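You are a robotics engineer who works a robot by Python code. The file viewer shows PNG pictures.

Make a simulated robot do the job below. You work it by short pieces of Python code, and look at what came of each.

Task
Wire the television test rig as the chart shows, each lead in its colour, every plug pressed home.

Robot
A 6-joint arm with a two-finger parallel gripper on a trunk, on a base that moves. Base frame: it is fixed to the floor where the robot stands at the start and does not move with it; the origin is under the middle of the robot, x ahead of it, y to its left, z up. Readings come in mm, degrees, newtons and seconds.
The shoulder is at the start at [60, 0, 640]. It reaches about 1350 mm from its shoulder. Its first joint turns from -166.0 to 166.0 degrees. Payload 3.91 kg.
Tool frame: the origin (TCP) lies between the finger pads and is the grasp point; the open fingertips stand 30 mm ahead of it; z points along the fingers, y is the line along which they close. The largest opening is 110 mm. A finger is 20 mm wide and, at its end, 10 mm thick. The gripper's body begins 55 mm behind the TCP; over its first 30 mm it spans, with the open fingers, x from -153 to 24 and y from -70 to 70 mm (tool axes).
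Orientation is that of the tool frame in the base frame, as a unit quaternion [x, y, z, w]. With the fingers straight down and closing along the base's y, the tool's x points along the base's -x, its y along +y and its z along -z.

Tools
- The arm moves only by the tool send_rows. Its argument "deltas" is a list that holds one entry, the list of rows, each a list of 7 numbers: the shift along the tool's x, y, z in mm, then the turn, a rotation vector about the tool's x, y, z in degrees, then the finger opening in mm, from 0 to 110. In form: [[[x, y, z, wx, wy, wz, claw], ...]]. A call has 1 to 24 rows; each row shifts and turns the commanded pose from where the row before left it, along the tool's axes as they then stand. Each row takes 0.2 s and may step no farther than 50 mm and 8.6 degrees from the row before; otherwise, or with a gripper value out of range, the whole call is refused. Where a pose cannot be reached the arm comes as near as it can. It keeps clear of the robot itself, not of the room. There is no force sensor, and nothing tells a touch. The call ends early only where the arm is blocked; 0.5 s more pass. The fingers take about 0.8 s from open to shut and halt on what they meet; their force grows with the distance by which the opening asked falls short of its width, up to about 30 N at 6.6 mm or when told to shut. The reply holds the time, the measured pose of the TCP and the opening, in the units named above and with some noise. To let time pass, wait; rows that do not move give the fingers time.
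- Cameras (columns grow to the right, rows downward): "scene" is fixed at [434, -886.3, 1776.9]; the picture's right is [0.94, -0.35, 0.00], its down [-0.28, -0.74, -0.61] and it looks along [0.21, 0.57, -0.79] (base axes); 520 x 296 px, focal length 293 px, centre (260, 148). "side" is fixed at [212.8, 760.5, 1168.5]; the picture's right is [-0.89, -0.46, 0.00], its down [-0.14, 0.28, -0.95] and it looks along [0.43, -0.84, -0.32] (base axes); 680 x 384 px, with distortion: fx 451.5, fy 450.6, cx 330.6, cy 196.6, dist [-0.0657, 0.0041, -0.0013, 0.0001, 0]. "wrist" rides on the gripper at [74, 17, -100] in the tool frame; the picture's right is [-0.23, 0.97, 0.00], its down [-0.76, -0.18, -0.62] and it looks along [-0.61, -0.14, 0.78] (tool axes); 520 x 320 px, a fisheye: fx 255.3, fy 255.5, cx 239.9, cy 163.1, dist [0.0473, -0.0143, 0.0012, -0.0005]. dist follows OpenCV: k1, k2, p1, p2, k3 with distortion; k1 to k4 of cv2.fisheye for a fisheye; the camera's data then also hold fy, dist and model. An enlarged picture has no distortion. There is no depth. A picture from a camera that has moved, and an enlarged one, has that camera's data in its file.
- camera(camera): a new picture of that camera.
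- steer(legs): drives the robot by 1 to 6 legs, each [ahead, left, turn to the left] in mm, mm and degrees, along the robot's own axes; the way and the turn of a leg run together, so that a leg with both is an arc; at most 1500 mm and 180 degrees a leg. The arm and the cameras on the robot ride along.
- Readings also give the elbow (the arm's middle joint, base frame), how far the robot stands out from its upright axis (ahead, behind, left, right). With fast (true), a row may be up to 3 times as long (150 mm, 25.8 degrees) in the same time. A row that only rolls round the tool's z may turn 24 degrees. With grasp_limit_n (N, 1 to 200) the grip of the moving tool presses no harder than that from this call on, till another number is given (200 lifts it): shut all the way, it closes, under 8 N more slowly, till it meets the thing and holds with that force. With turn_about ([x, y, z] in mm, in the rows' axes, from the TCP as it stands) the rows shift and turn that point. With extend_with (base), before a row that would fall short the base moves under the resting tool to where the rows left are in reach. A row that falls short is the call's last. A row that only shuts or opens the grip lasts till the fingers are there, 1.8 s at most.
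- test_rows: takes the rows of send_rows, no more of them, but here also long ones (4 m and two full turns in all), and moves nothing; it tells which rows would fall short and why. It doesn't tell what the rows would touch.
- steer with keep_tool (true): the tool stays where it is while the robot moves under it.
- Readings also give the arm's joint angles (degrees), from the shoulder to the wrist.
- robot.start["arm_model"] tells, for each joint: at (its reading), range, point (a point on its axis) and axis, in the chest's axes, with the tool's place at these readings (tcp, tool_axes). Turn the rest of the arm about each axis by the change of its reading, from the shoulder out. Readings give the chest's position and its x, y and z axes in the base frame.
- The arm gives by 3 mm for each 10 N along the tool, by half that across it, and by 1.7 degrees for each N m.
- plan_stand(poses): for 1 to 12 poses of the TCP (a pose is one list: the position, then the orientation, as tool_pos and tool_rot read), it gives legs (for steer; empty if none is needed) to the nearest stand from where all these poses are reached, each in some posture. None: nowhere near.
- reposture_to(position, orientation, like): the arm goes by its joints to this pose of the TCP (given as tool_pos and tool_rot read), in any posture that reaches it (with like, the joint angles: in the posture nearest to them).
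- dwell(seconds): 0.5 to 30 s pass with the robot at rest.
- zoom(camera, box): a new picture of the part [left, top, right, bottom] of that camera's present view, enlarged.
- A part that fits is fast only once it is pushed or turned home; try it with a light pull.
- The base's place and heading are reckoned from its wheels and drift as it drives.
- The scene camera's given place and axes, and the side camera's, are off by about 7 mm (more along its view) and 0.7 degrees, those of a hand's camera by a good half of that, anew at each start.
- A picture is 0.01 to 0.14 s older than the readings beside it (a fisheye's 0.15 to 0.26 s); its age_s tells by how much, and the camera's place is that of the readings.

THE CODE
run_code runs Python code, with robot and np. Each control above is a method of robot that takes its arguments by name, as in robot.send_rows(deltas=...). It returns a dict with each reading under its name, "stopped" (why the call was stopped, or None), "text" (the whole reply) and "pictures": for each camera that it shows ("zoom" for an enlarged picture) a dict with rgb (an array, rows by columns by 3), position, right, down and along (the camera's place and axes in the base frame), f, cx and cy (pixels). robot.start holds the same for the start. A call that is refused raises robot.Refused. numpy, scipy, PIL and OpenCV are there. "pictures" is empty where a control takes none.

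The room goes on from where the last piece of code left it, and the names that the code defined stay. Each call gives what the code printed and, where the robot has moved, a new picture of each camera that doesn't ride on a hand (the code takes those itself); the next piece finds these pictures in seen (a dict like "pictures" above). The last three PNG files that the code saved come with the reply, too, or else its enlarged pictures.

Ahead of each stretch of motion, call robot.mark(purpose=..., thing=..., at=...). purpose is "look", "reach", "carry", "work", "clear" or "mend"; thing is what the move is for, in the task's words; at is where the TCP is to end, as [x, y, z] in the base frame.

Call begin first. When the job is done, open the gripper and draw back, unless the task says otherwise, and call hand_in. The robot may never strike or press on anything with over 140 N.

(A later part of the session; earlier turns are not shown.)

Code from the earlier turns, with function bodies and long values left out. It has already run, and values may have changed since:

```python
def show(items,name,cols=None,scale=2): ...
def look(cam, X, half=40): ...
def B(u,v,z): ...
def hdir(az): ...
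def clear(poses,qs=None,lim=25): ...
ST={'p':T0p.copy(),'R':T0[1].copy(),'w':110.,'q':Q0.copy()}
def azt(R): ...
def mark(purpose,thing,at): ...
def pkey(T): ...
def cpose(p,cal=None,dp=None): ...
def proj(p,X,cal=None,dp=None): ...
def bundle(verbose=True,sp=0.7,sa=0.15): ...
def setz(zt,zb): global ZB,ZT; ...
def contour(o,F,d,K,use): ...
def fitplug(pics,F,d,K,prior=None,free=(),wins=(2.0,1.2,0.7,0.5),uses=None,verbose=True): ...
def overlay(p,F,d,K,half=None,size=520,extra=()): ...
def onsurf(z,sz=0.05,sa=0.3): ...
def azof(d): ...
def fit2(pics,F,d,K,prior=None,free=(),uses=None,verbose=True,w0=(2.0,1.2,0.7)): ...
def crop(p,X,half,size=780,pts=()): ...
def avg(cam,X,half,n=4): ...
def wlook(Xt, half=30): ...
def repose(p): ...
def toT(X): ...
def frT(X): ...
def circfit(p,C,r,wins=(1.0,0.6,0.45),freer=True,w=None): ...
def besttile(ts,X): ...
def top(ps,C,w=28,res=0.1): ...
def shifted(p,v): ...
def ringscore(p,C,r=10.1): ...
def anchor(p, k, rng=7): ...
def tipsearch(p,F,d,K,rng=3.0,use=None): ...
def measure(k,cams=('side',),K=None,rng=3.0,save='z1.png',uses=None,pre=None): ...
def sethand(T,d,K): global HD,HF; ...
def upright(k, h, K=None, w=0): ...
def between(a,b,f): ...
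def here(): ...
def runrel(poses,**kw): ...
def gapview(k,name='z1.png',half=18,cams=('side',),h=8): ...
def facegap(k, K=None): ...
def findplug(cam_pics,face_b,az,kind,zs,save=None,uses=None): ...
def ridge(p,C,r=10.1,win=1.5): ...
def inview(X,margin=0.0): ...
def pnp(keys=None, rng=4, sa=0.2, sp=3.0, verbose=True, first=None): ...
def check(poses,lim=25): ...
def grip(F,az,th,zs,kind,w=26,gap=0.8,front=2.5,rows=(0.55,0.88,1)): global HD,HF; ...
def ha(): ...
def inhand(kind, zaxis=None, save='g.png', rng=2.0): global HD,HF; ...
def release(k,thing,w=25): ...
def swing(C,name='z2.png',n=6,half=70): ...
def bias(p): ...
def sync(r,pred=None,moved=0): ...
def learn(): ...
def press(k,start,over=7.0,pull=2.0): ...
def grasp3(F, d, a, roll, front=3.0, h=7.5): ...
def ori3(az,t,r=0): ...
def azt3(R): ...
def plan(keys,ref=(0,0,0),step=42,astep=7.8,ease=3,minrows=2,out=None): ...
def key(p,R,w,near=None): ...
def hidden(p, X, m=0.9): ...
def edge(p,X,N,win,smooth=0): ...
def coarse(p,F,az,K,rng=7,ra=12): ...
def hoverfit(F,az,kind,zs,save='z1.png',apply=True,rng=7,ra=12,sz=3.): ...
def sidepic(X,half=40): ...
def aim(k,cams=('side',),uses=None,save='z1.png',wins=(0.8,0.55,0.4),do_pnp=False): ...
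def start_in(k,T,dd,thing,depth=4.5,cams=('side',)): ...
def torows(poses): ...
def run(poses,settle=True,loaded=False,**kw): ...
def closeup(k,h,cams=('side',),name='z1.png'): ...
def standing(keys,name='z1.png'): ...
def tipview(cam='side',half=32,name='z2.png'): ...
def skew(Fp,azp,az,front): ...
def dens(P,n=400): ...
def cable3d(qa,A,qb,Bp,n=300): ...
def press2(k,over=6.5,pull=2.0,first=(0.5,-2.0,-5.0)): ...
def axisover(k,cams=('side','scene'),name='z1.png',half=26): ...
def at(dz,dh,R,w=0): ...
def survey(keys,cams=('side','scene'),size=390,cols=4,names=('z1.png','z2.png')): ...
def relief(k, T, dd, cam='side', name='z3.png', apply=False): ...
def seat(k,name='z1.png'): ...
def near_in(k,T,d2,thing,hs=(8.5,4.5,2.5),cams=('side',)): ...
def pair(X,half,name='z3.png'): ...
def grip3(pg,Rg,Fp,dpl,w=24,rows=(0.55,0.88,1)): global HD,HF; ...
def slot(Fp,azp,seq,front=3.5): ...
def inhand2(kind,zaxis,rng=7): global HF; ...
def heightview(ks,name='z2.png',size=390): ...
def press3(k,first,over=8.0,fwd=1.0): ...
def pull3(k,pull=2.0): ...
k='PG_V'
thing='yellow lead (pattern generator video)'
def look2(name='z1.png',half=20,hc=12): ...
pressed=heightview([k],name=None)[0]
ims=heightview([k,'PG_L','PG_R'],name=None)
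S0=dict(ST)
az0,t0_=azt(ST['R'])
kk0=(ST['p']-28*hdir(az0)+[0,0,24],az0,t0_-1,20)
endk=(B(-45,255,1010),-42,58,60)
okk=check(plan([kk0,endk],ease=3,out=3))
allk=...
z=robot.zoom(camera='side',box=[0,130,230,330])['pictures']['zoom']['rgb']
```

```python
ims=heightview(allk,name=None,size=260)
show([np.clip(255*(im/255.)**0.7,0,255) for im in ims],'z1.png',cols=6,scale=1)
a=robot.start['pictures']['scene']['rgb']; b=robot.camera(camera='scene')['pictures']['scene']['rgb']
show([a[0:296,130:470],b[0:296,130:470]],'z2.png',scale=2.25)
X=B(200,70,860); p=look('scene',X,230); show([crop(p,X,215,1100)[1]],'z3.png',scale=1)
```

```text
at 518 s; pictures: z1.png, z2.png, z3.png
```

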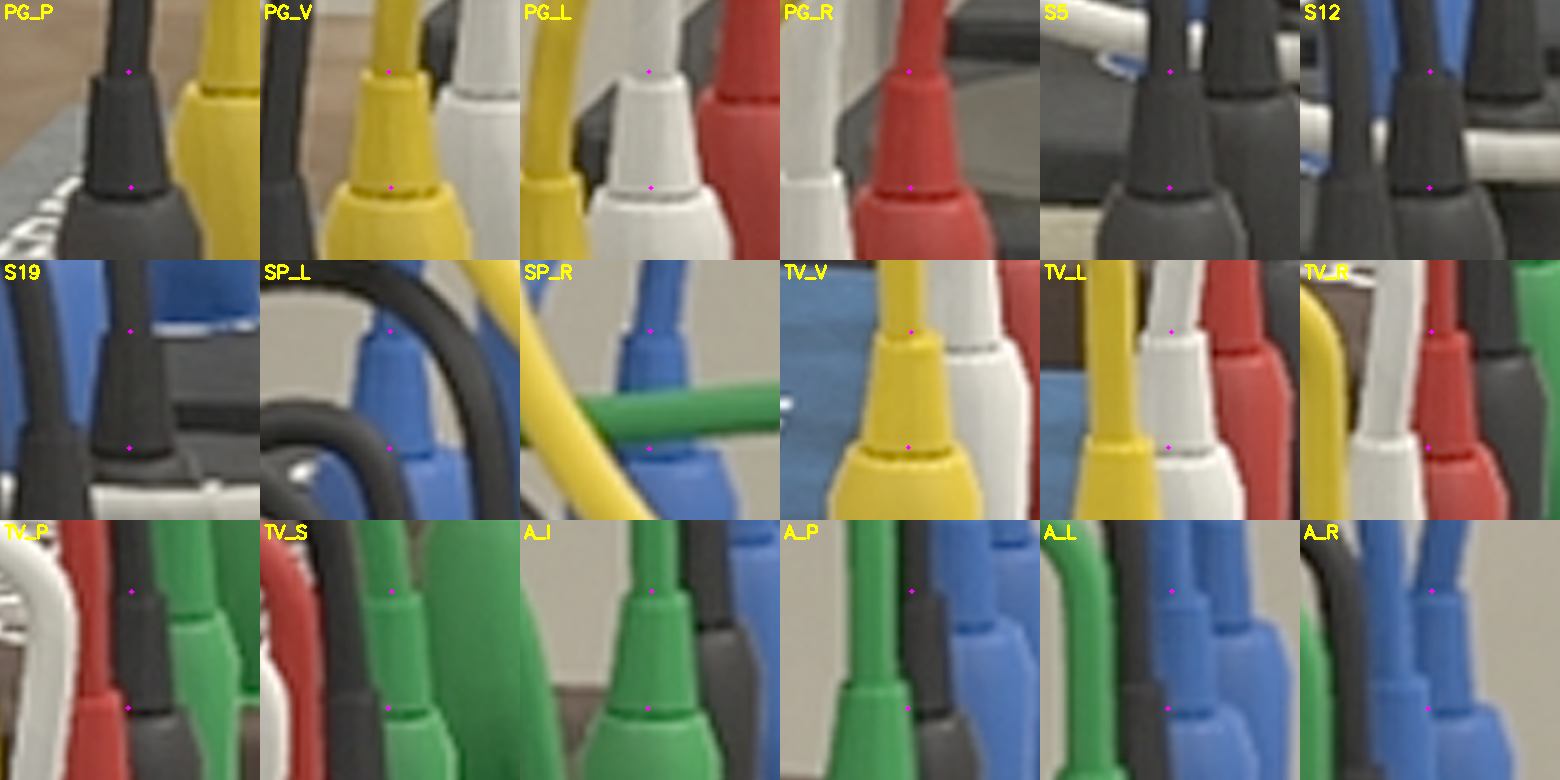

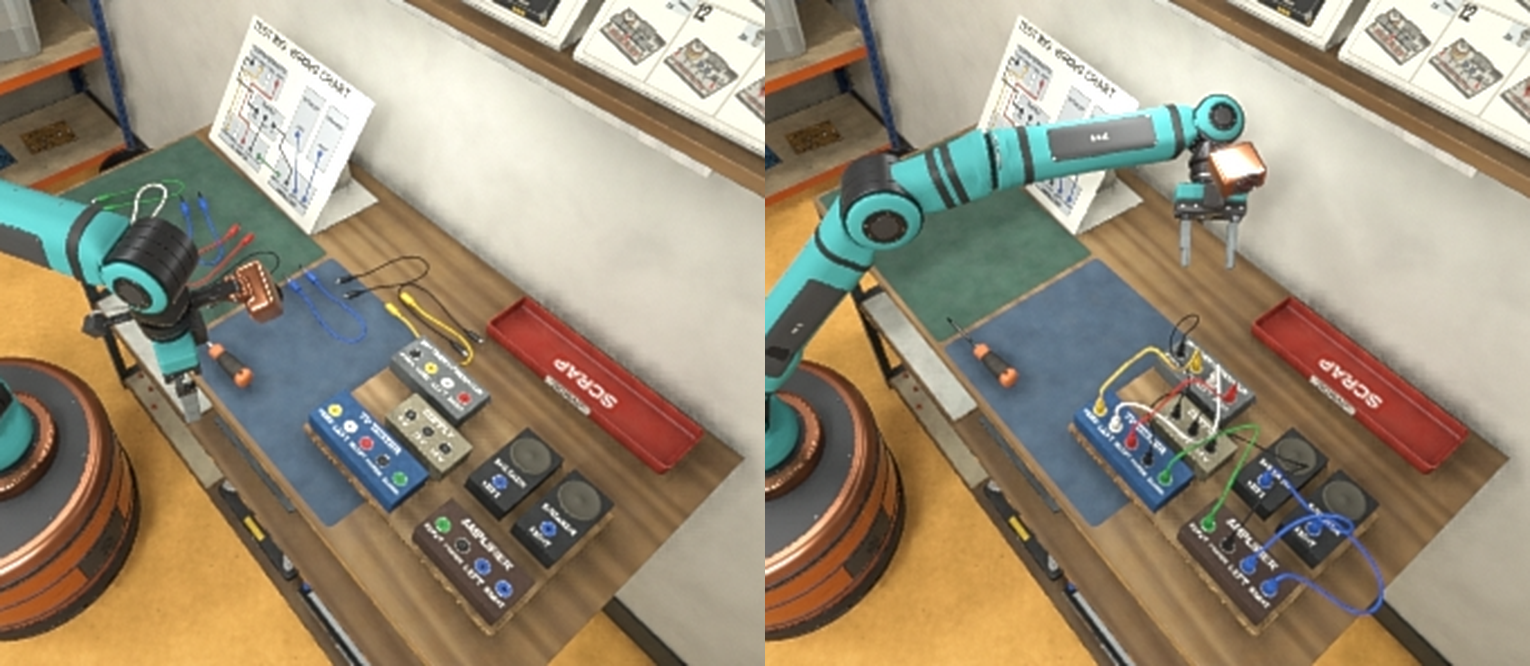

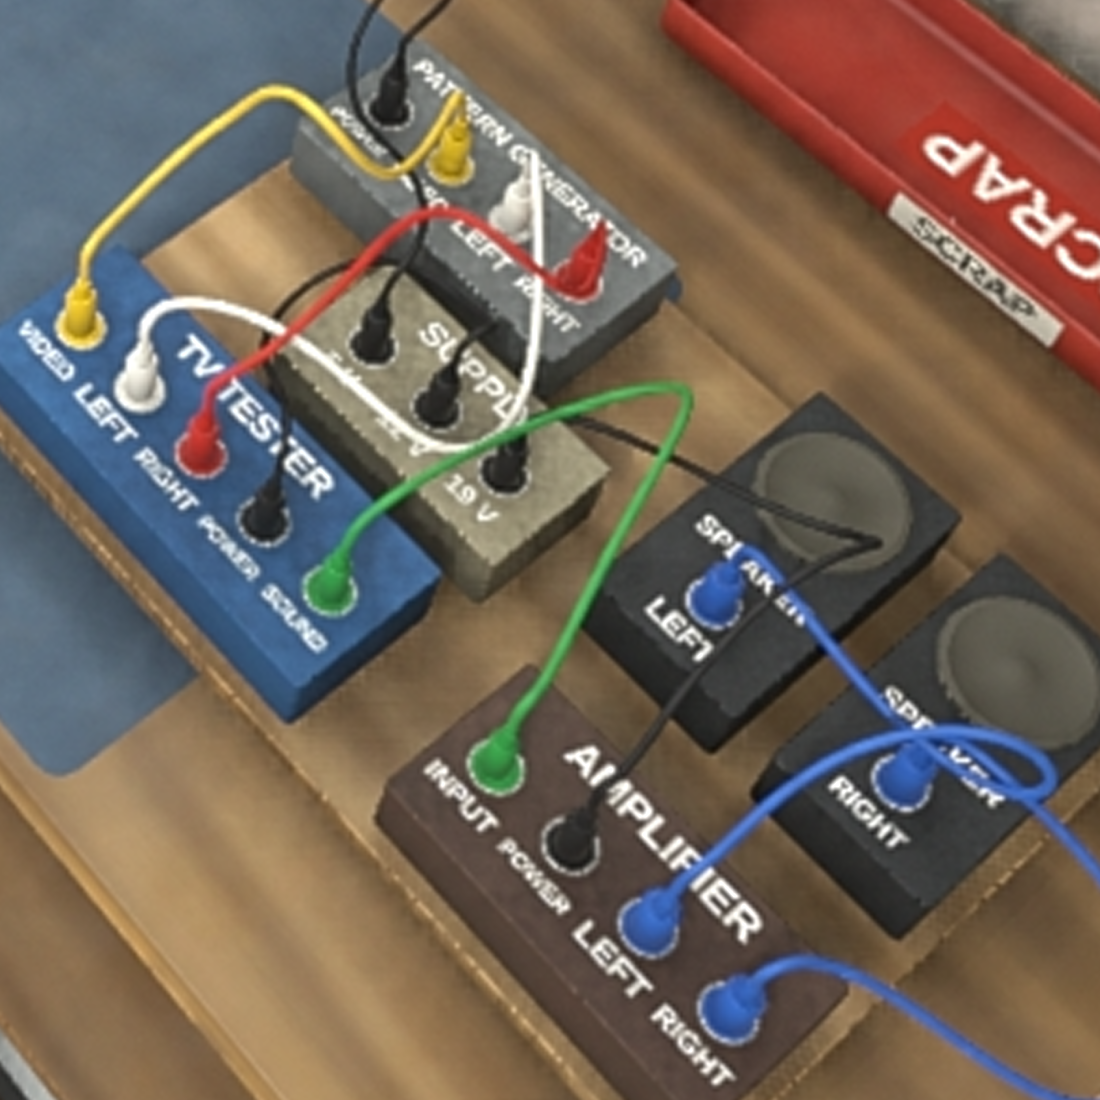

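Request:
hand_in()

```text
Handed in.
```

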